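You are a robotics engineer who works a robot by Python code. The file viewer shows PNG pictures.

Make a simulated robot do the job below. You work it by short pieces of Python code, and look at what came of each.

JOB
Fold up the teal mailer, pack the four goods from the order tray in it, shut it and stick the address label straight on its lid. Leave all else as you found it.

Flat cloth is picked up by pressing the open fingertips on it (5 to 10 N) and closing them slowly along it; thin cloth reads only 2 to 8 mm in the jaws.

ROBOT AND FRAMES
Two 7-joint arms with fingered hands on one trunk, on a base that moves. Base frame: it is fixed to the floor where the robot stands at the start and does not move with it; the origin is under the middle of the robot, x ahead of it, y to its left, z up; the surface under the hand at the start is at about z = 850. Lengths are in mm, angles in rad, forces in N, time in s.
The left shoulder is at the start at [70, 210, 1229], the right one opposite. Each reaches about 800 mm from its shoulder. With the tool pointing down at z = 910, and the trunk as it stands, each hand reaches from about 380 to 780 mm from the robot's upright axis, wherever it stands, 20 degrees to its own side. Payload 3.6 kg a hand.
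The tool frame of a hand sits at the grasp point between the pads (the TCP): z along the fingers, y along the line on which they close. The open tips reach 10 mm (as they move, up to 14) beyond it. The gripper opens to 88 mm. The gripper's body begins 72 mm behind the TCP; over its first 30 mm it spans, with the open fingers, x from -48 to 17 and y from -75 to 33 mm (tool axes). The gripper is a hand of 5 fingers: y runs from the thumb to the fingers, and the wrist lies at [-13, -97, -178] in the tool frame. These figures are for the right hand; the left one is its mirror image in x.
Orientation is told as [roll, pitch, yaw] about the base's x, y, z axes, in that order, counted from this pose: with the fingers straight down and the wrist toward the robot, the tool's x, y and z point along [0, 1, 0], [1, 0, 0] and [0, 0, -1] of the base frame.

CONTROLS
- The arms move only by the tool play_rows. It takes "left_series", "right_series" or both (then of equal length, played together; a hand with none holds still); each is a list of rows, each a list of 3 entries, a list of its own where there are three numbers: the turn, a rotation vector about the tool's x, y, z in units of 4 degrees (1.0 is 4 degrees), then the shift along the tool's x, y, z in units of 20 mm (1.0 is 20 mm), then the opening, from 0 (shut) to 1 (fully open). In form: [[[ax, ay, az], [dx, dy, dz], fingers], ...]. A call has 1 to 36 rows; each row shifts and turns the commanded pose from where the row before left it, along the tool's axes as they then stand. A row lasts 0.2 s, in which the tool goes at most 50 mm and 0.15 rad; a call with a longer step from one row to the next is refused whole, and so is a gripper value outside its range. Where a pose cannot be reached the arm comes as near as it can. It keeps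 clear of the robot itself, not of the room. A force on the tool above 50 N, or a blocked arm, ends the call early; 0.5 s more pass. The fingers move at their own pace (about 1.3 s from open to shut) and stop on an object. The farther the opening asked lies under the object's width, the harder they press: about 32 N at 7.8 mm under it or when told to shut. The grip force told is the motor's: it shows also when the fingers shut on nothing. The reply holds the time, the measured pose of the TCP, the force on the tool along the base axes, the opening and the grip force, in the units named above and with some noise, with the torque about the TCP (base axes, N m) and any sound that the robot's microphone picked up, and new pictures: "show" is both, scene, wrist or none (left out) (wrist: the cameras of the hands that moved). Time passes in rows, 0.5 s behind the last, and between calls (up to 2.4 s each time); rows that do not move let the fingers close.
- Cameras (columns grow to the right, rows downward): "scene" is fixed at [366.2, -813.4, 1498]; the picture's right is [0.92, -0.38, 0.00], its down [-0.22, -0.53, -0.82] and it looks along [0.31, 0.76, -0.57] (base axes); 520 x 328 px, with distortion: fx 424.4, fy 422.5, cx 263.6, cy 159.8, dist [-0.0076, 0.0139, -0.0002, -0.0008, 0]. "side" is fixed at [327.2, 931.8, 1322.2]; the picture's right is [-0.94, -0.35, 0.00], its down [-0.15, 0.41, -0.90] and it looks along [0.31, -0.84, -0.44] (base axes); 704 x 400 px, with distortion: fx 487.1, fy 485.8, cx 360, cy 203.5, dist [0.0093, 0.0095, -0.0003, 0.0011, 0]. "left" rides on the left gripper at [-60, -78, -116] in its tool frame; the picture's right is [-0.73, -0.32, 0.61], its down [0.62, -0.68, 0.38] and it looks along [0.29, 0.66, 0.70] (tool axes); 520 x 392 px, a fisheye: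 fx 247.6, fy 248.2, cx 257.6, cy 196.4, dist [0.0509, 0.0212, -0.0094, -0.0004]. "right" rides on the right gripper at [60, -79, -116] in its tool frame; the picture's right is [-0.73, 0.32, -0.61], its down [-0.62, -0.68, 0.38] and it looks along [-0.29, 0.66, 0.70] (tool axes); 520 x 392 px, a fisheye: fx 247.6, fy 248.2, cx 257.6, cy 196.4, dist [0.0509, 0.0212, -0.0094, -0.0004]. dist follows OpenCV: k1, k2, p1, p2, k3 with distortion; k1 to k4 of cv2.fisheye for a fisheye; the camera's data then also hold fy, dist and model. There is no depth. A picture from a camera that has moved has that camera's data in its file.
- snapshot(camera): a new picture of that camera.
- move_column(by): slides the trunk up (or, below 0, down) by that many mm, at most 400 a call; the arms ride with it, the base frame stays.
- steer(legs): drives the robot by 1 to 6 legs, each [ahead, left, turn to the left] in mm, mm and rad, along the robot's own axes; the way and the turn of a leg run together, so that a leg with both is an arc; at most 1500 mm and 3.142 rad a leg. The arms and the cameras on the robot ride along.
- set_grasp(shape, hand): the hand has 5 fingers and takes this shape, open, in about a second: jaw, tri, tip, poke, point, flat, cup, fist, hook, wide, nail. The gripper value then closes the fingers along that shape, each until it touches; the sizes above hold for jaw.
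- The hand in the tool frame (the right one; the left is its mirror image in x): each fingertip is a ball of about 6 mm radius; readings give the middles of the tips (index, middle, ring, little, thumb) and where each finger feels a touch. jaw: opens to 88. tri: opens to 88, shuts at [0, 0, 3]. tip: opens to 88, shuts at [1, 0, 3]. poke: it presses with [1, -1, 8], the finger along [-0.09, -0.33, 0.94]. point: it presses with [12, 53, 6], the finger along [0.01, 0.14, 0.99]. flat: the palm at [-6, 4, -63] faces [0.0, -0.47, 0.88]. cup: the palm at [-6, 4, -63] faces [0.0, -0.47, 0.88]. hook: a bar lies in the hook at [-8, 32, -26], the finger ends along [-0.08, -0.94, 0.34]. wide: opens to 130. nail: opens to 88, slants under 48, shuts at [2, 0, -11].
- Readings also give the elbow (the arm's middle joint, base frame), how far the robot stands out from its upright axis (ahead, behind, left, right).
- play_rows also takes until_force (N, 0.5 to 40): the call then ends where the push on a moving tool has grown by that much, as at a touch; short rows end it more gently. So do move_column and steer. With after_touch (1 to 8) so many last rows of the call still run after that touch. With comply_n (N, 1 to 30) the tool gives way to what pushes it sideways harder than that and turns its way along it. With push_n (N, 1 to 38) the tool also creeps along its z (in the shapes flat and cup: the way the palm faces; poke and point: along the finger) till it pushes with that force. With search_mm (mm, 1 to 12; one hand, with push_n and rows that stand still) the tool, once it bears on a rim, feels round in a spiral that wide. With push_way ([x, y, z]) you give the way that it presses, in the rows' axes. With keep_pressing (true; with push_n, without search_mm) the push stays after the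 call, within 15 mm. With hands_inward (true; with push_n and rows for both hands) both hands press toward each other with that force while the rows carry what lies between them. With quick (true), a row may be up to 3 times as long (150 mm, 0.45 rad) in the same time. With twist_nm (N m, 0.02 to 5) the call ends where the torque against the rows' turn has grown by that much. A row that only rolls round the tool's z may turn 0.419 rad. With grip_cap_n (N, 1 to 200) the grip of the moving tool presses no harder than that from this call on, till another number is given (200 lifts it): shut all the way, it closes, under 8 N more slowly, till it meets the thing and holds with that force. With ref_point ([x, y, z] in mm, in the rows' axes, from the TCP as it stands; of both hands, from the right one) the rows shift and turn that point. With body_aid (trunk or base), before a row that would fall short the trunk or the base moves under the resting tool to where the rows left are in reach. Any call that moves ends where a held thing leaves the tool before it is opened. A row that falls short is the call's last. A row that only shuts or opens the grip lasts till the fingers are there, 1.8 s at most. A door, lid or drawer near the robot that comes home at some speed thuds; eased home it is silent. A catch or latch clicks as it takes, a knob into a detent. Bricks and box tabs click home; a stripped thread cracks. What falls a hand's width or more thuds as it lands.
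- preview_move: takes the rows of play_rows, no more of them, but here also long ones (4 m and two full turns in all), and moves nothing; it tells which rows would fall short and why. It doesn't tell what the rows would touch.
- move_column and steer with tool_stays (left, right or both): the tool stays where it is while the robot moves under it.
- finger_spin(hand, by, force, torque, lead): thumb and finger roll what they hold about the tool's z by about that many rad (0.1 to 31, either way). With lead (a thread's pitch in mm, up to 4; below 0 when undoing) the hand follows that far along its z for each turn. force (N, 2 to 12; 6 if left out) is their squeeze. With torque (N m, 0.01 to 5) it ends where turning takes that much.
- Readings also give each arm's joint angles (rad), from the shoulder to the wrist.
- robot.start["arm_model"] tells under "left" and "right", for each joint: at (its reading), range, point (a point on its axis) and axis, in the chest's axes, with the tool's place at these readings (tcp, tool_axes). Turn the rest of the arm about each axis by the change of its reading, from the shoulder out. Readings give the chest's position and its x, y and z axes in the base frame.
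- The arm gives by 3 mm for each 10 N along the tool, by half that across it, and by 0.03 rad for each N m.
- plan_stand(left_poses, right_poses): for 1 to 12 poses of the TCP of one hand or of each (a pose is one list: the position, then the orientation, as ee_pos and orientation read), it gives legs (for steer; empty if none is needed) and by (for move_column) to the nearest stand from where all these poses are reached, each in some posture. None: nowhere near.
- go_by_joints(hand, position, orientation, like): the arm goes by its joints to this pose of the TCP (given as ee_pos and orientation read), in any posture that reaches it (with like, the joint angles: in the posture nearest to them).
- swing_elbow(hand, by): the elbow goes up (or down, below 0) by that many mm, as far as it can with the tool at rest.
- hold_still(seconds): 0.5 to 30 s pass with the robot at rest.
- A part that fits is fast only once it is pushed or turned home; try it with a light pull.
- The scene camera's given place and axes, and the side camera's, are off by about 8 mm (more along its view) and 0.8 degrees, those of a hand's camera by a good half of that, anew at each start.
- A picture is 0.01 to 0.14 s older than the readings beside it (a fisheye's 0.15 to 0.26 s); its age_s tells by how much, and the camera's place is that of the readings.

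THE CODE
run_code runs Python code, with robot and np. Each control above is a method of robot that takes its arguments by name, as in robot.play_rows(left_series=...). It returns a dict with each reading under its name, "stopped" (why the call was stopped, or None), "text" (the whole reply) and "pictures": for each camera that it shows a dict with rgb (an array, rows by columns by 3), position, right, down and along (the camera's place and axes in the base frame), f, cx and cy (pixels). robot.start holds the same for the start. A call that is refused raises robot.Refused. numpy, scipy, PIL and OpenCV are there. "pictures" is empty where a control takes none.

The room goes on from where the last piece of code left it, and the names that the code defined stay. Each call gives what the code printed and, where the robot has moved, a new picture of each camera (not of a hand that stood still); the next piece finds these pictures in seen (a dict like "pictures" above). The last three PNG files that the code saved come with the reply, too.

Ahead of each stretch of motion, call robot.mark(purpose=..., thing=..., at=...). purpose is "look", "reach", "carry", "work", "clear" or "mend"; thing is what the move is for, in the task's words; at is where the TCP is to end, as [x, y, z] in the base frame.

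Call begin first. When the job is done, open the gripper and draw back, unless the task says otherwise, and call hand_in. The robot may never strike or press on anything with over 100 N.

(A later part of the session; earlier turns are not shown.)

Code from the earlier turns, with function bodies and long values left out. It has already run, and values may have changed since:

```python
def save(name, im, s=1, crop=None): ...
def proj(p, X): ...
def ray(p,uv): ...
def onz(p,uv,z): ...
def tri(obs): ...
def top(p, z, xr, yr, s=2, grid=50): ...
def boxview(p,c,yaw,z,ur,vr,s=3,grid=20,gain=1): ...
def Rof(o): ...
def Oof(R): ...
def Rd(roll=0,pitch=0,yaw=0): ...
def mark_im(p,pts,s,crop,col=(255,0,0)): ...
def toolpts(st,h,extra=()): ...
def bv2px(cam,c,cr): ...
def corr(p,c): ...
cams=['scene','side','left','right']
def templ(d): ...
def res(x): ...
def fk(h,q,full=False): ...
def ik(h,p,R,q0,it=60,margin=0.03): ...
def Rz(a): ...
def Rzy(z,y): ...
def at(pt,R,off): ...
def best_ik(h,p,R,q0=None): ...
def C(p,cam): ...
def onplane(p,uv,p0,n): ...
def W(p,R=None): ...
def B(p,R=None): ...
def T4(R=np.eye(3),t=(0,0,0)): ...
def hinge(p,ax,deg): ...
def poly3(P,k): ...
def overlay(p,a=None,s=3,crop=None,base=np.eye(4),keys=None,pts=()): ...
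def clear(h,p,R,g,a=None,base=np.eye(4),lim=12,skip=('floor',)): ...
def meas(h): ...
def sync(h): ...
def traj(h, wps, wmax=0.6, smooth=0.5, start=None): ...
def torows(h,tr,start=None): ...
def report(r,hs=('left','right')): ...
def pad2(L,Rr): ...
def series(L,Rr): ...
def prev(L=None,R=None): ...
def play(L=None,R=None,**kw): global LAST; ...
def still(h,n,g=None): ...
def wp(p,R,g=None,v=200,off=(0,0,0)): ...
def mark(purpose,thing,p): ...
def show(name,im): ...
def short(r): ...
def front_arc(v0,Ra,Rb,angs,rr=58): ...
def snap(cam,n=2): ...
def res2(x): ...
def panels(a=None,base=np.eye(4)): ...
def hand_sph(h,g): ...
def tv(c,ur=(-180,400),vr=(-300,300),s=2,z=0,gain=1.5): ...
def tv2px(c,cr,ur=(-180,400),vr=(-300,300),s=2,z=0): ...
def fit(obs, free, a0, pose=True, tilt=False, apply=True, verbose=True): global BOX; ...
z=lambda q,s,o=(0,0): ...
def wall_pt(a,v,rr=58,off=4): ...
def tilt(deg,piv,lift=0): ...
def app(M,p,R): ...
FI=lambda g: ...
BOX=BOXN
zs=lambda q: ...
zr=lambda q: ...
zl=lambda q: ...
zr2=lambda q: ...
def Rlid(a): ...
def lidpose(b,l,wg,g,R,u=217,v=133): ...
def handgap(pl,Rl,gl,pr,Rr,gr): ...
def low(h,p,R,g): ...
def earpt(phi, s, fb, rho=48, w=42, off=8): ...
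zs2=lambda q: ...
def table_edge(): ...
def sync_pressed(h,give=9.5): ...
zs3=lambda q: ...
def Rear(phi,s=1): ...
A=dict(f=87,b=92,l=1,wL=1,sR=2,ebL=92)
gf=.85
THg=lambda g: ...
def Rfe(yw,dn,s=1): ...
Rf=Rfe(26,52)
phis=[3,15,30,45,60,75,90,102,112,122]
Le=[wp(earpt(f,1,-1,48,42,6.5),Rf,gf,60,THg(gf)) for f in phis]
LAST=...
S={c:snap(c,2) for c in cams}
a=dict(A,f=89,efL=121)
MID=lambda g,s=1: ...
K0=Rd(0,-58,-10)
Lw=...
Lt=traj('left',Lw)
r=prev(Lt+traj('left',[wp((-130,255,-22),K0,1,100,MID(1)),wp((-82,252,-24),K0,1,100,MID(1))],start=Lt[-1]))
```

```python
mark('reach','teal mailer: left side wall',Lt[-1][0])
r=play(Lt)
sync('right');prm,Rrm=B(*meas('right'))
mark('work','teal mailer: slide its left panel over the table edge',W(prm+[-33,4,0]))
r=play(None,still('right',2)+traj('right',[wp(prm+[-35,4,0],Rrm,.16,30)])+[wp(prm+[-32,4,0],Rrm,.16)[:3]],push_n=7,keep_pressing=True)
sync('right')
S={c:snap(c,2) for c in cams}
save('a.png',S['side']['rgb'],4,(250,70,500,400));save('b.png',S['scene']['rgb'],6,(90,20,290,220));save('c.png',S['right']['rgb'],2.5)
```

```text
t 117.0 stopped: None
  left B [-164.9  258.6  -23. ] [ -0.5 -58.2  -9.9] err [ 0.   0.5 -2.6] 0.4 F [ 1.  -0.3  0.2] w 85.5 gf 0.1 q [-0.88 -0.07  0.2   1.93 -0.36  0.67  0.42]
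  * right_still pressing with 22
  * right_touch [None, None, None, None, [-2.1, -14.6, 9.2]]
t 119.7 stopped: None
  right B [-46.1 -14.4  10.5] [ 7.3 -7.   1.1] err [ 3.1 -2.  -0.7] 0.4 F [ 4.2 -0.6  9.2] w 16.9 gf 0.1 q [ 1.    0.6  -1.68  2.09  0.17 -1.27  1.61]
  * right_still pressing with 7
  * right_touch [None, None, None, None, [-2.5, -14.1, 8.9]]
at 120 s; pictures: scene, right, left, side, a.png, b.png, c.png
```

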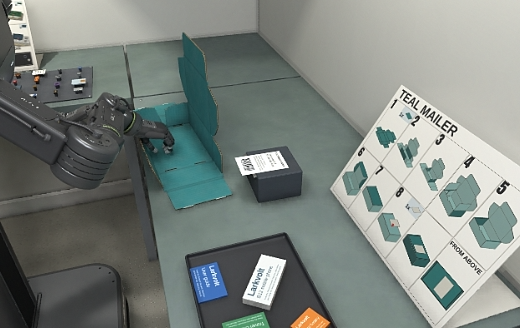

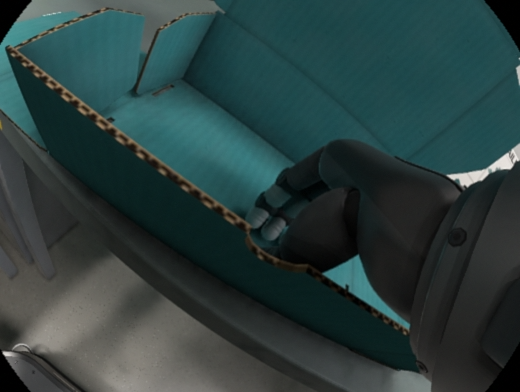

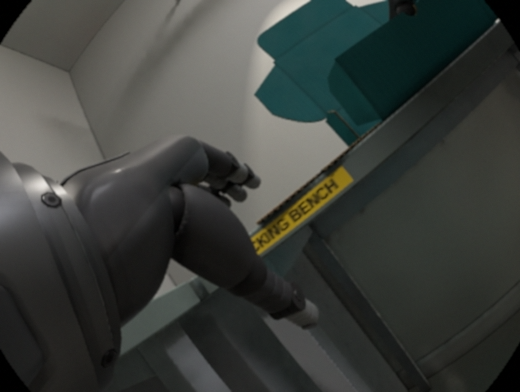

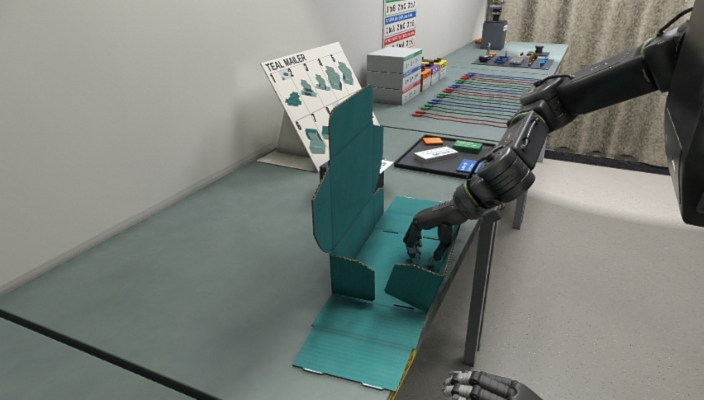

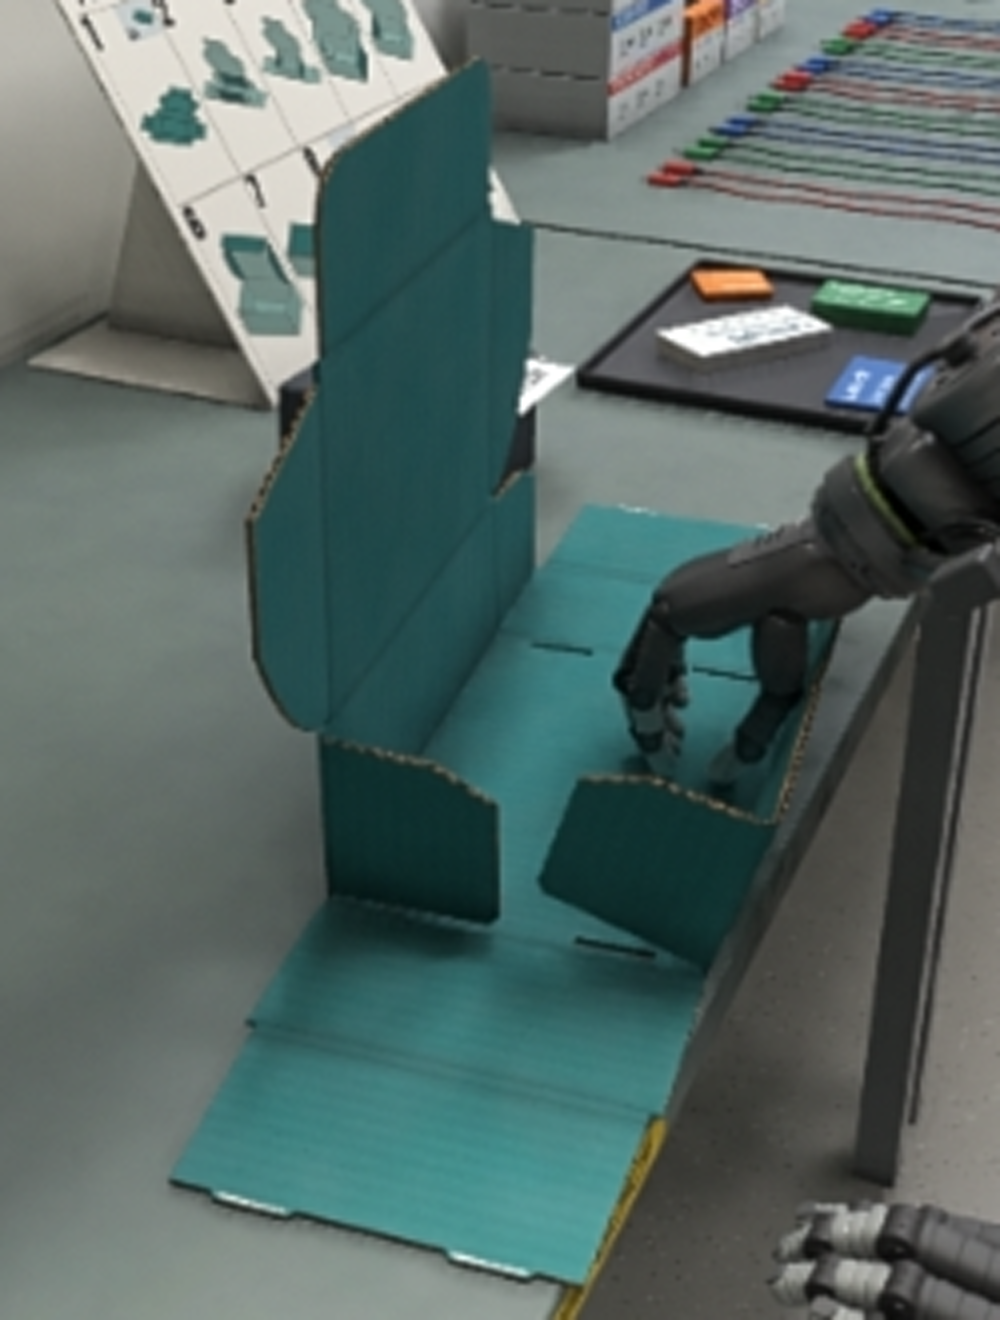

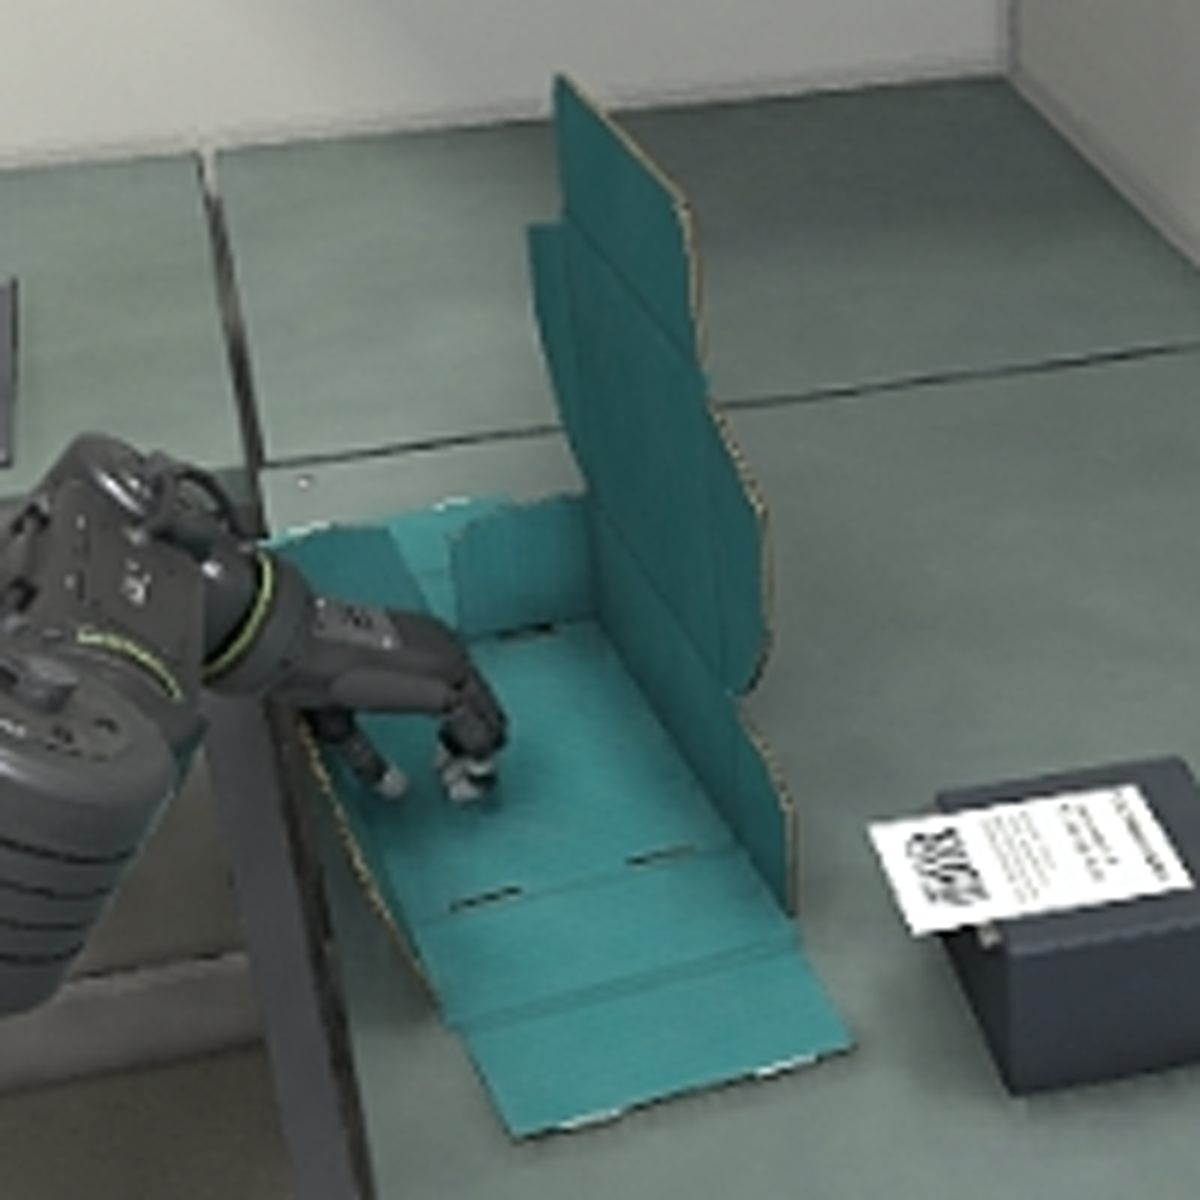

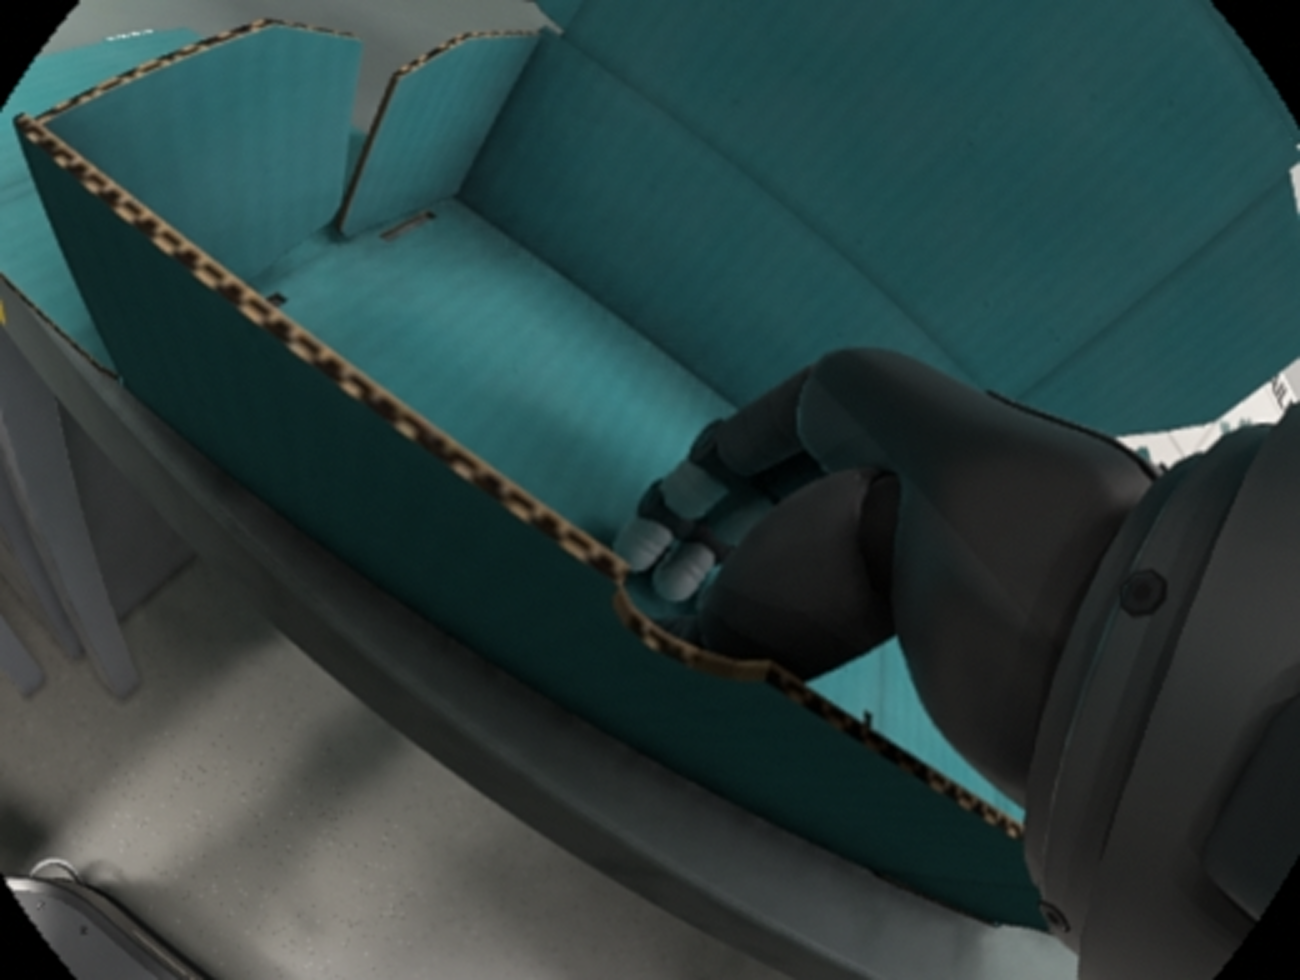

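```python
sync_pressed('right',3)
Rh=Rd(4,-1,10)
Rt=traj('right',[wp((-38,-16,20),Rd(7,-6,2),.2,60),wp((-3,-22,22),Rh,.6,80),wp((-1,-24,13),Rh,1,60)])
for p,R,g in Rt: print(B(p).round(0),round(g,2),clear('right',*B(p,R),g,dict(A,f=89),lim=14))
r=prev(None,Rt+traj('right',[wp((-1,-24,6),Rh,1,60),wp((-35,-20,6),Rh,1,60)],start=Rt[-1]))
if 'every row' in r['text']:
    mark('mend','teal mailer: hold the floor with the pads',Rt[-1][0])
    r=play(None,Rt)
    r=play(None,still('right',5),push_n=8,keep_pressing=True);sync('right');print(r['right_fingertips'])
    S={c:snap(c,2) for c in cams}
    show('a.png',overlay(C(S['side'],'side'),A,4,(250,70,500,400)));show('b.png',overlay(C(S['right'],'right'),A,2.5))
```

```text
[-43. -15.  12.] 0.17 {'front': ('thumb', -10.1)}
[-36. -16.  19.] 0.21 {'front': ('thumb', -1.9)}
[-25. -18.  21.] 0.35 {'front': ('thumb', 11.6)}
[-12. -20.  21.] 0.5 {}
[ -4. -22.  21.] 0.64 {}
[ -2. -23.  18.] 0.78 {}
[ -1. -24.  15.] 0.93 {}
[ -1. -24.  13.] 1.0 {'back': ('ring', 13.9)}
preview 0 13 every row is in reach
right fingertips at the last pose, as now bent (base frame): [[502.0, 210.0, 856.0], [505.0, 196.0, 855.0], [509.0, 183.0, 857.0], [512.0, 171.0, 866.0], [478.0, 199.0, 856.0]]
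t 121.8 stopped: None
  right B [ -3.8 -23.7  13. ] [ 3.9 -0.9 10. ] err [-2.8  0.3  0. ] 0.1 F [ 0.5 -0.7 -0.3] w 88.0 gf 0.0 q [ 1.11  0.58 -1.66  1.91  0.46 -1.08  1.33]
t 123.0 stopped: None
  right B [ -4.  -24.6   8.8] [ 3.7 -1.7 10. ] err [-3.  -0.6 -4.2] 0.7 F [-1.3 -0.8  7.6] w 82.1 gf 0.1 q [ 1.1   0.58 -1.66  1.9   0.43 -1.08  1.33]
  * left_mean force [0.12, -0.25, -0.14]
  * right_mean force [-0.75, -0.61, 4.32]
  * right_still pressing with 8
  * right_touch [None, [-13.2, 52.1, 9.1], None, None, [0.4, -51.6, 5.5]]
[[4.0, 49.6, 1.4], [-8.9, 50.6, 1.9], [-24.0, 49.7, 0.8], [-36.5, 47.3, -15.8], [-0.2, -51.3, 0.3]]
at 124 s; pictures: scene, right, side, a.png, b.png
```

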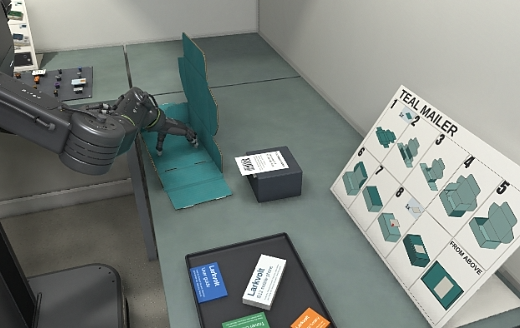

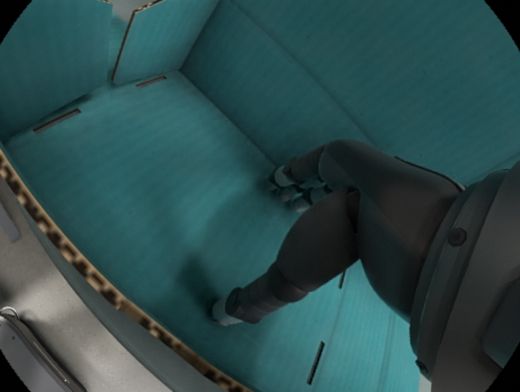

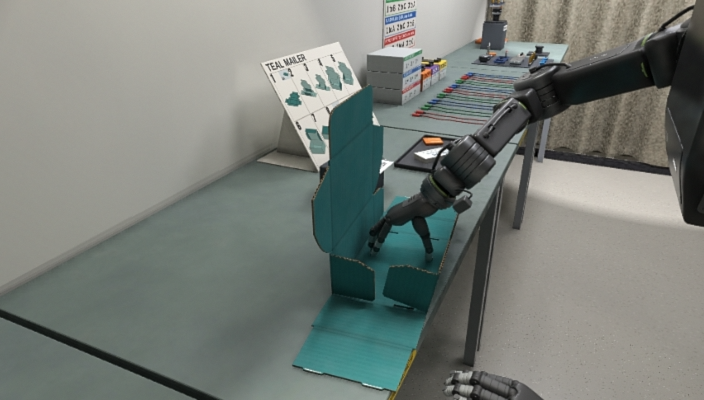

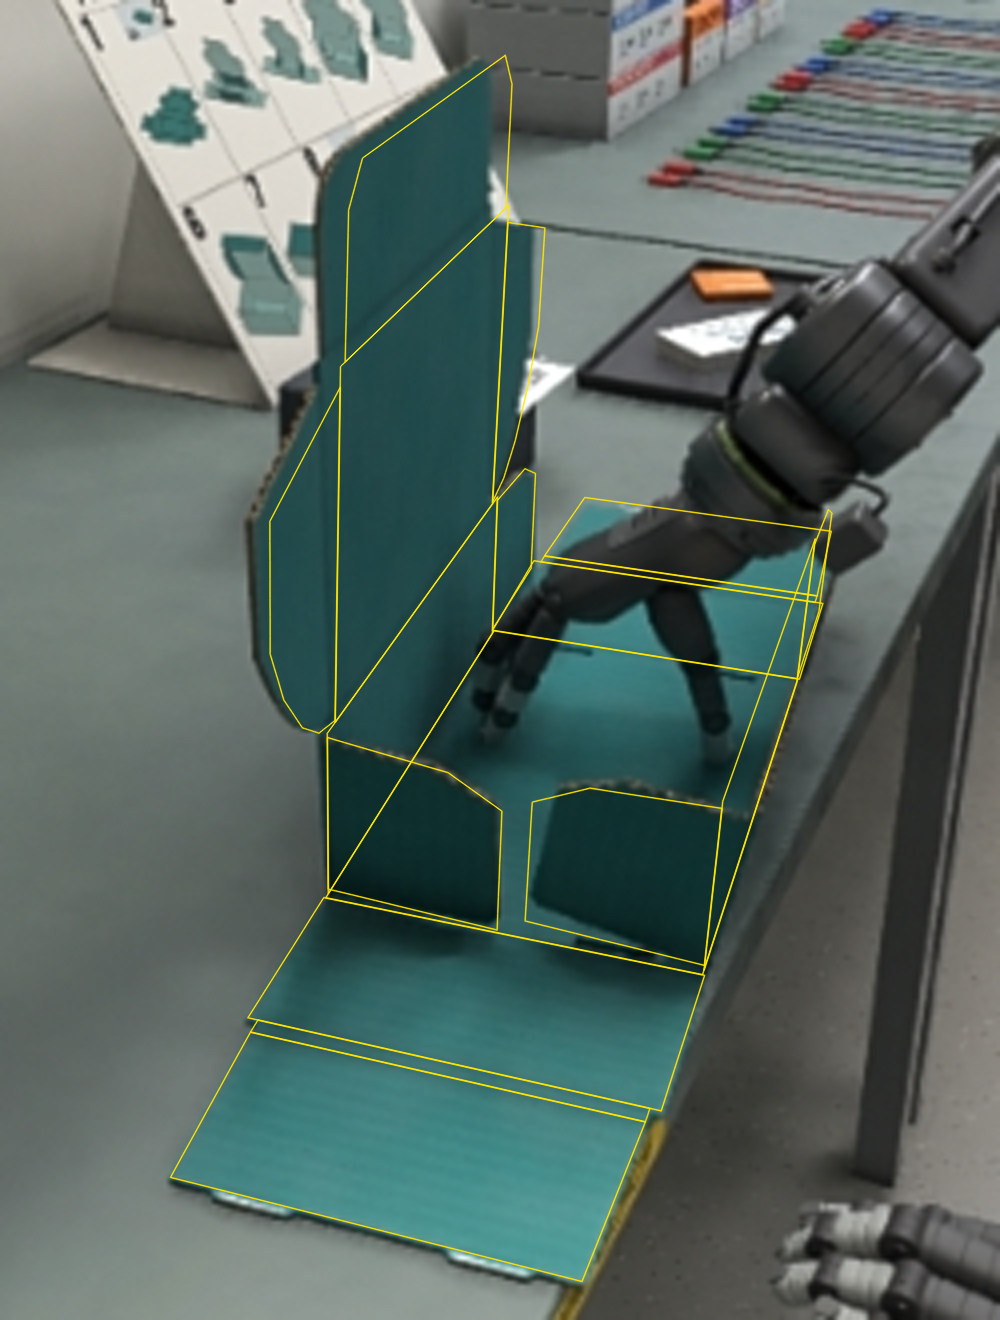

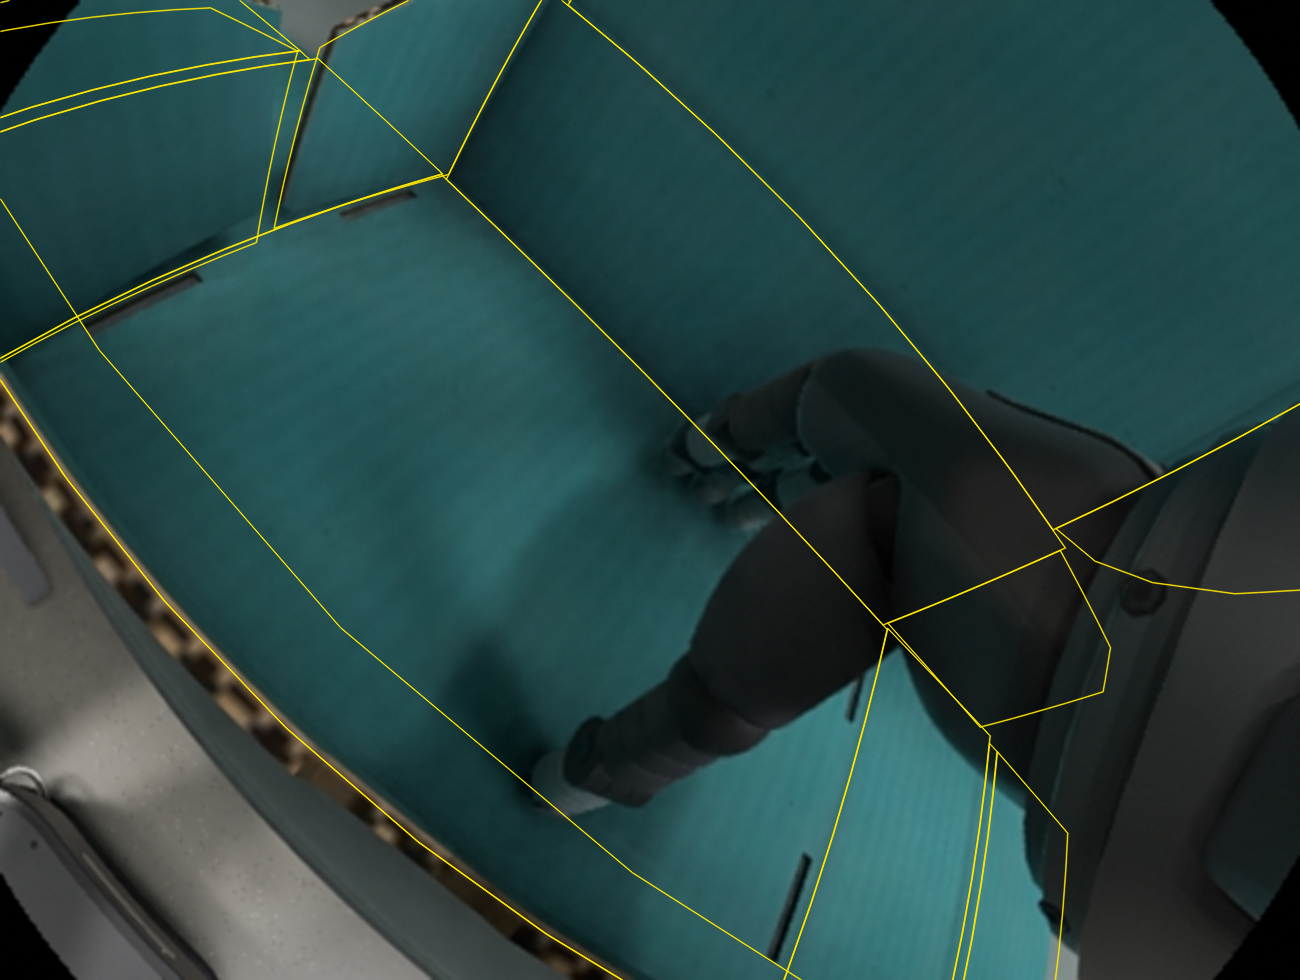

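```python
prm,Rrm=B(*meas('right'))
mark('work','teal mailer: slide its left panel over the table edge',W(prm+[-31,4,0]))
r=play(None,traj('right',[wp(prm+[-33,4,0],Rrm,1,30)])+[wp(prm+[-31,4,0],Rrm,1)[:3]],push_n=10,keep_pressing=True)
sync('right')
S={c:snap(c,2) for c in cams}
save('a.png',S['side']['rgb'],4,(250,70,500,400));save('b.png',S['scene']['rgb'],6,(90,20,290,220));save('c.png',S['right']['rgb'],2.5)
```

```text
t 126.5 stopped: None
  right B [-32.4 -19.6  10.4] [ 3.7 -1.2 10.1] err [2.6 1.1 1.6] 0.5 F [ 3.5 -1.4 10.6] w 76.0 gf 0.1 q [ 1.07  0.61 -1.66  2.01  0.39 -1.15  1.37]
  * right_still pressing with 10
  * right_touch [None, [-14.1, 47.9, 9.5], None, None, [-1.2, -43.9, 6.1]]
at 128 s; pictures: scene, right, side, a.png, b.png, c.png
```

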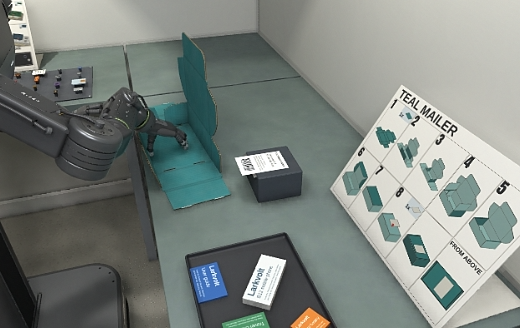

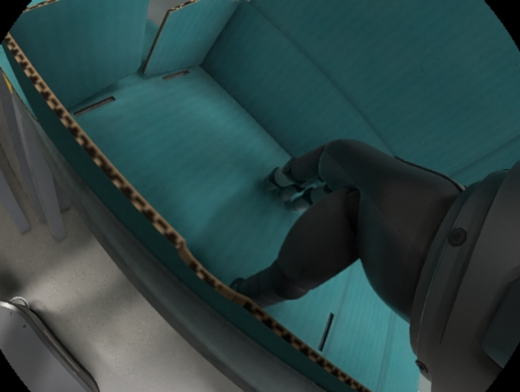

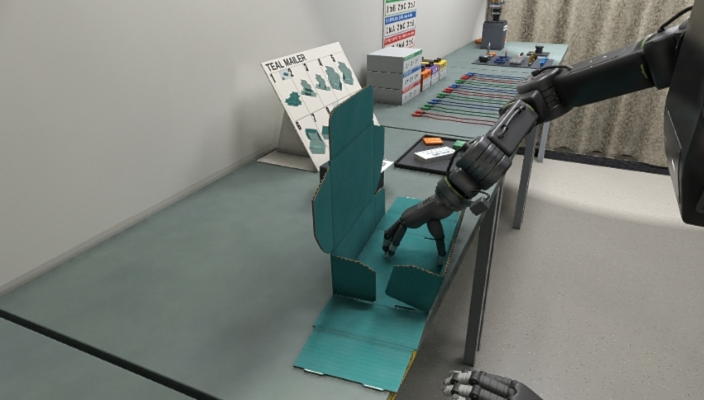

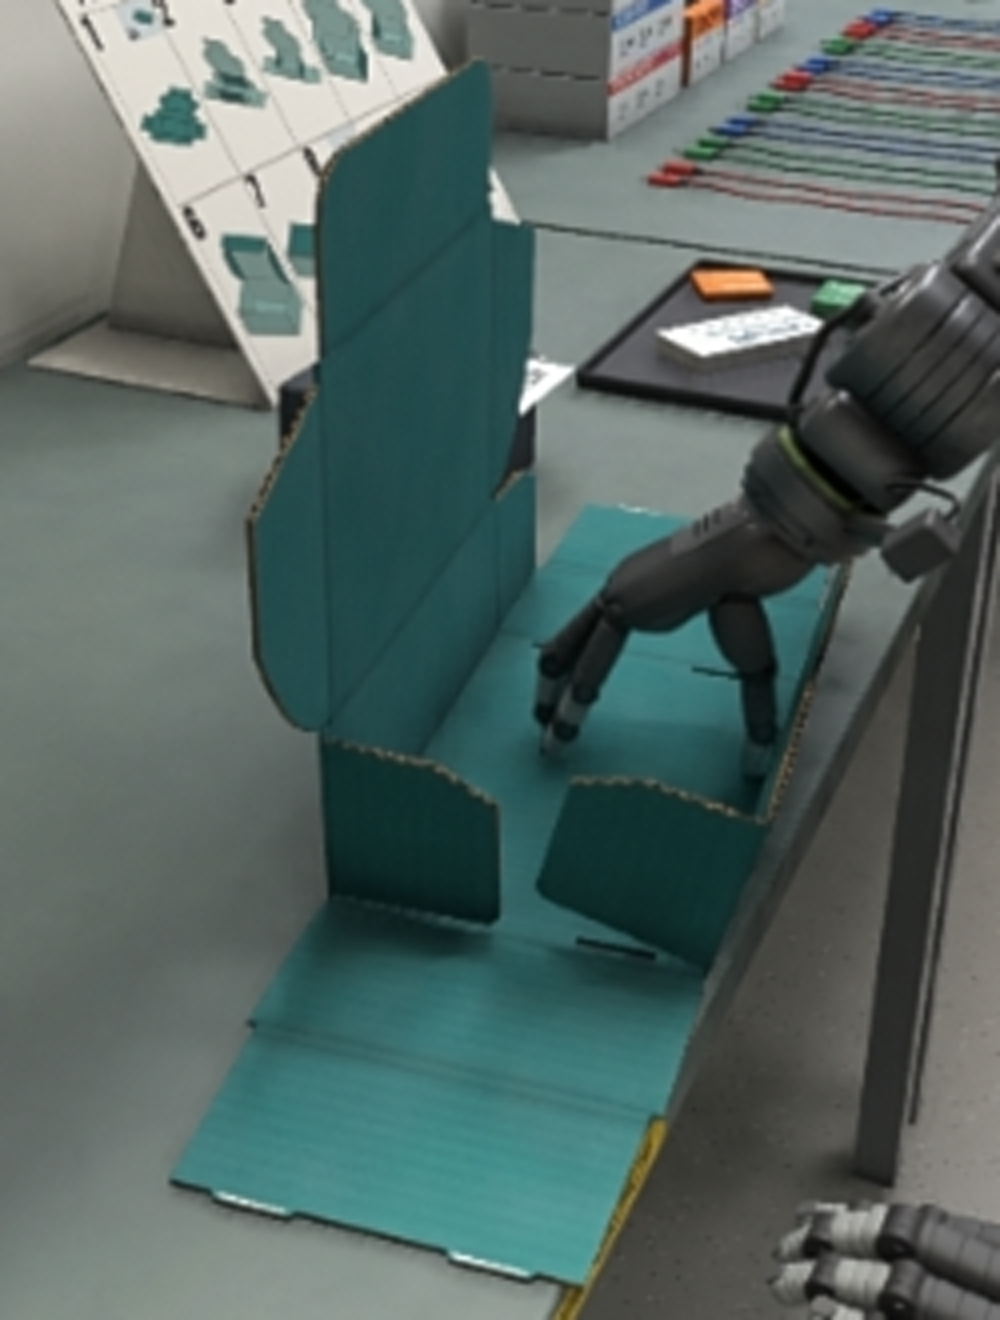

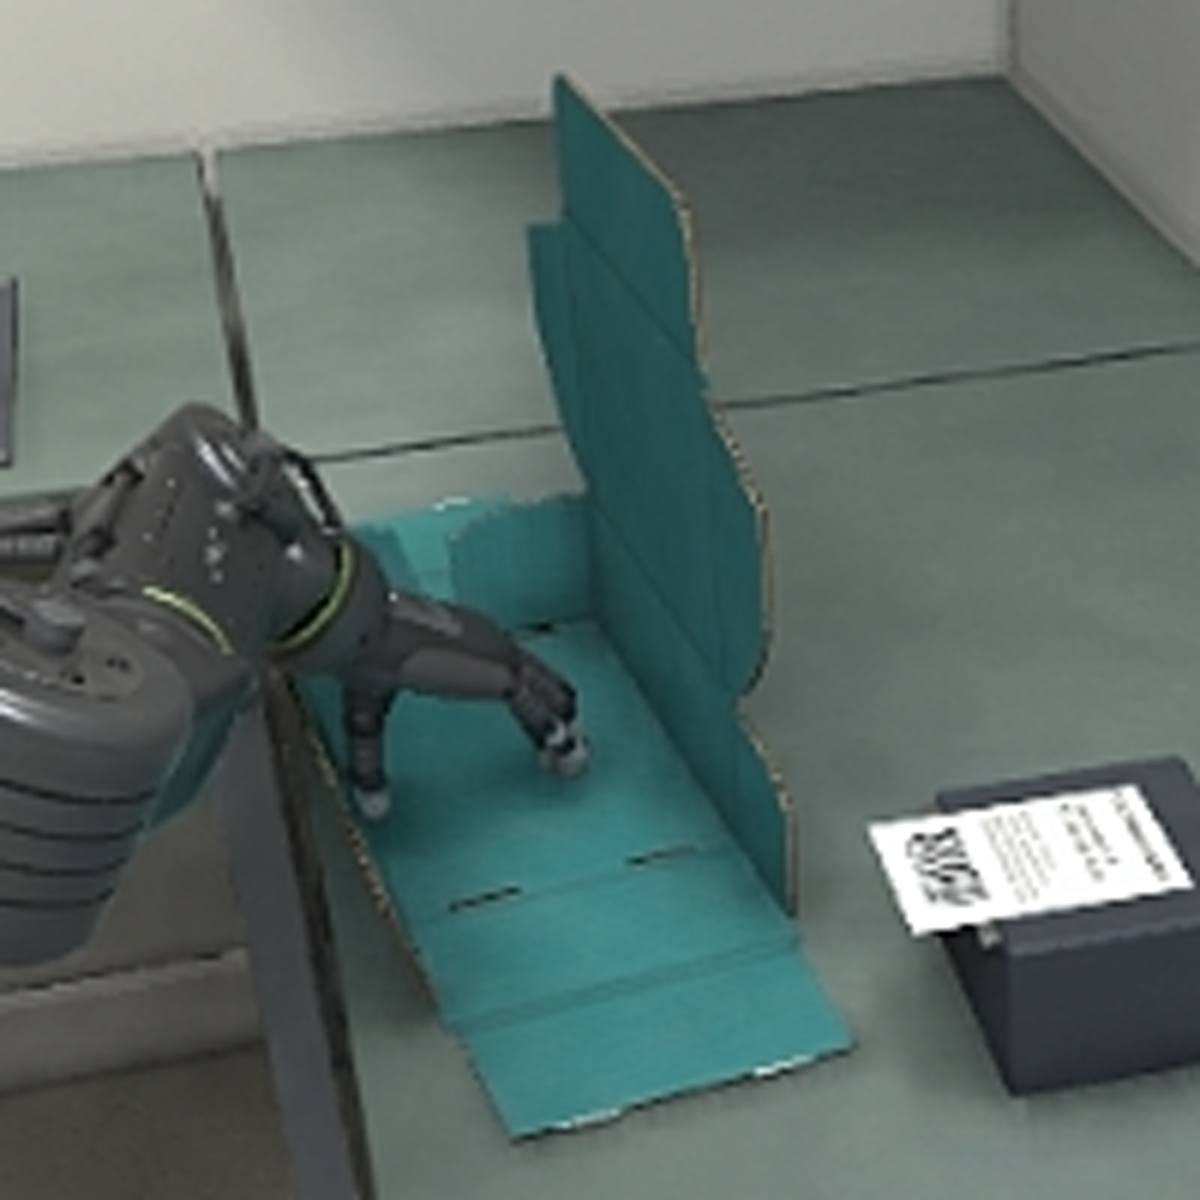

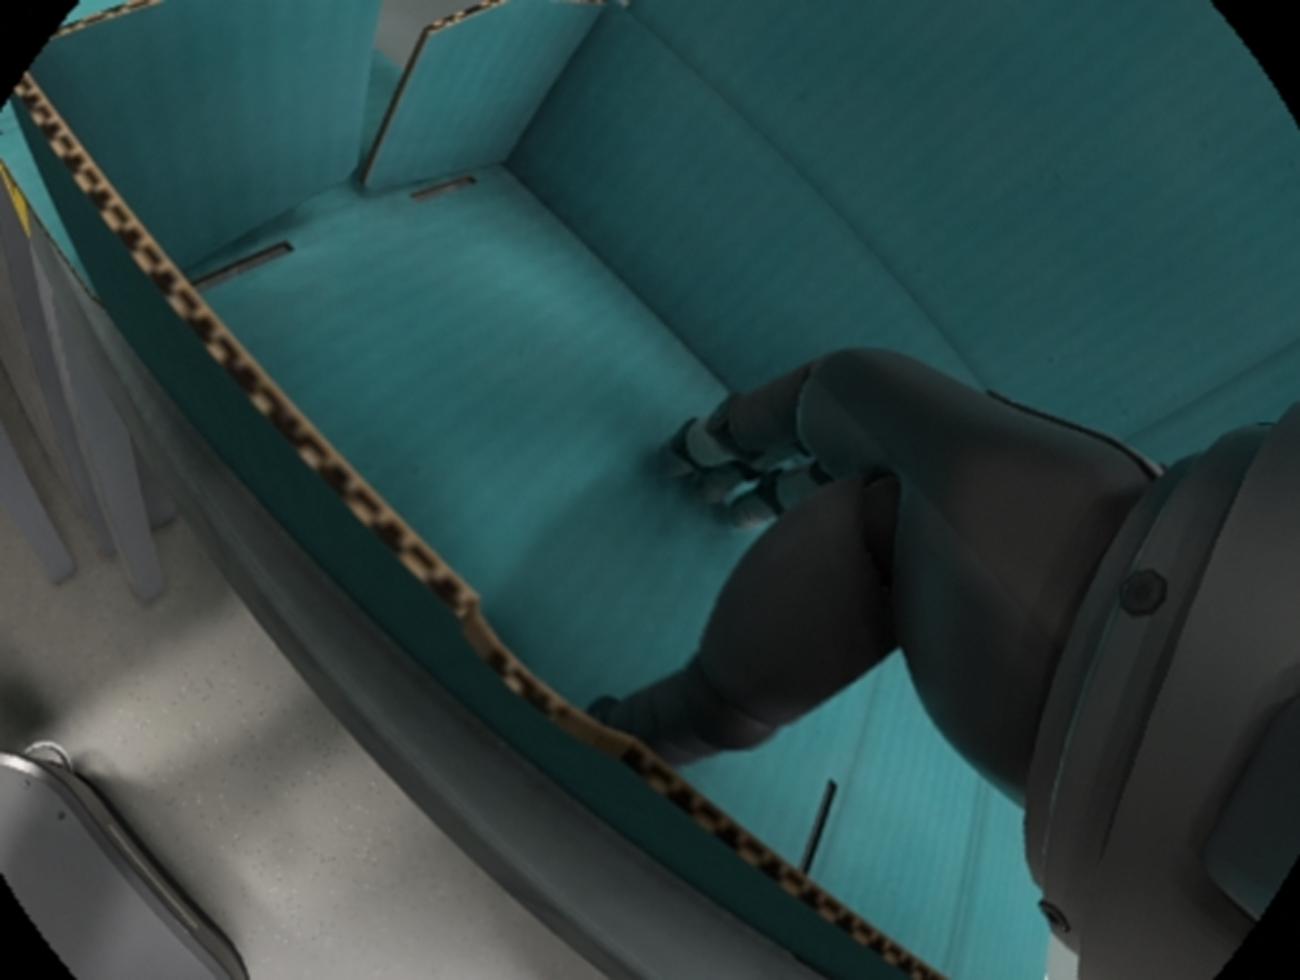

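```python
sync_pressed('right',4)
Rt=traj('right',[wp((-28,-16,16),Rh,1,40),wp((-32,-6,16),Rh,1,40),wp((-57,-3,16),Rh,1,30)])
r=prev(None,Rt)
if 'every row' in r['text']:
    mark('work','teal mailer: slide its left panel over the table edge',Rt[-1][0])
    r=play(None,Rt);print(B(toolpts(LAST,'right')))
    S={c:snap(c,2) for c in cams}
    save('a.png',S['side']['rgb'],4,(250,70,500,400));save('b.png',S['scene']['rgb'],6,(90,20,290,220));save('c.png',S['right']['rgb'],2.5)
```

```text
preview 0 8 every row is in reach
right fingertips at the last pose, as now bent (base frame): [[515.0, 234.0, 867.0], [519.0, 220.0, 865.0], [522.0, 206.0, 866.0], [522.0, 192.0, 882.0], [426.0, 212.0, 866.0]]
t 131.7 stopped: None
  right B [-58.4  -3.3  13.9] [ 4.1 -0.5 10. ] err [-1.4 -0.3 -2.1] 0.5 F [0.8 0.1 0.9] w 77.3 gf 0.0 q [ 1.04  0.58 -1.66  2.08  0.36 -1.24  1.41]
  * right_touch [None, None, None, None, [4.4, -51.4, 0.2]]
[[ -10.28    9.33   13.24]
 [  -8.41   -4.     10.76]
 [  -5.3   -18.19   11.82]
 [  -5.43  -32.09   27.46]
 [-103.22  -10.08   12.87]]
at 133 s; pictures: scene, right, side, a.png, b.png, c.png
```

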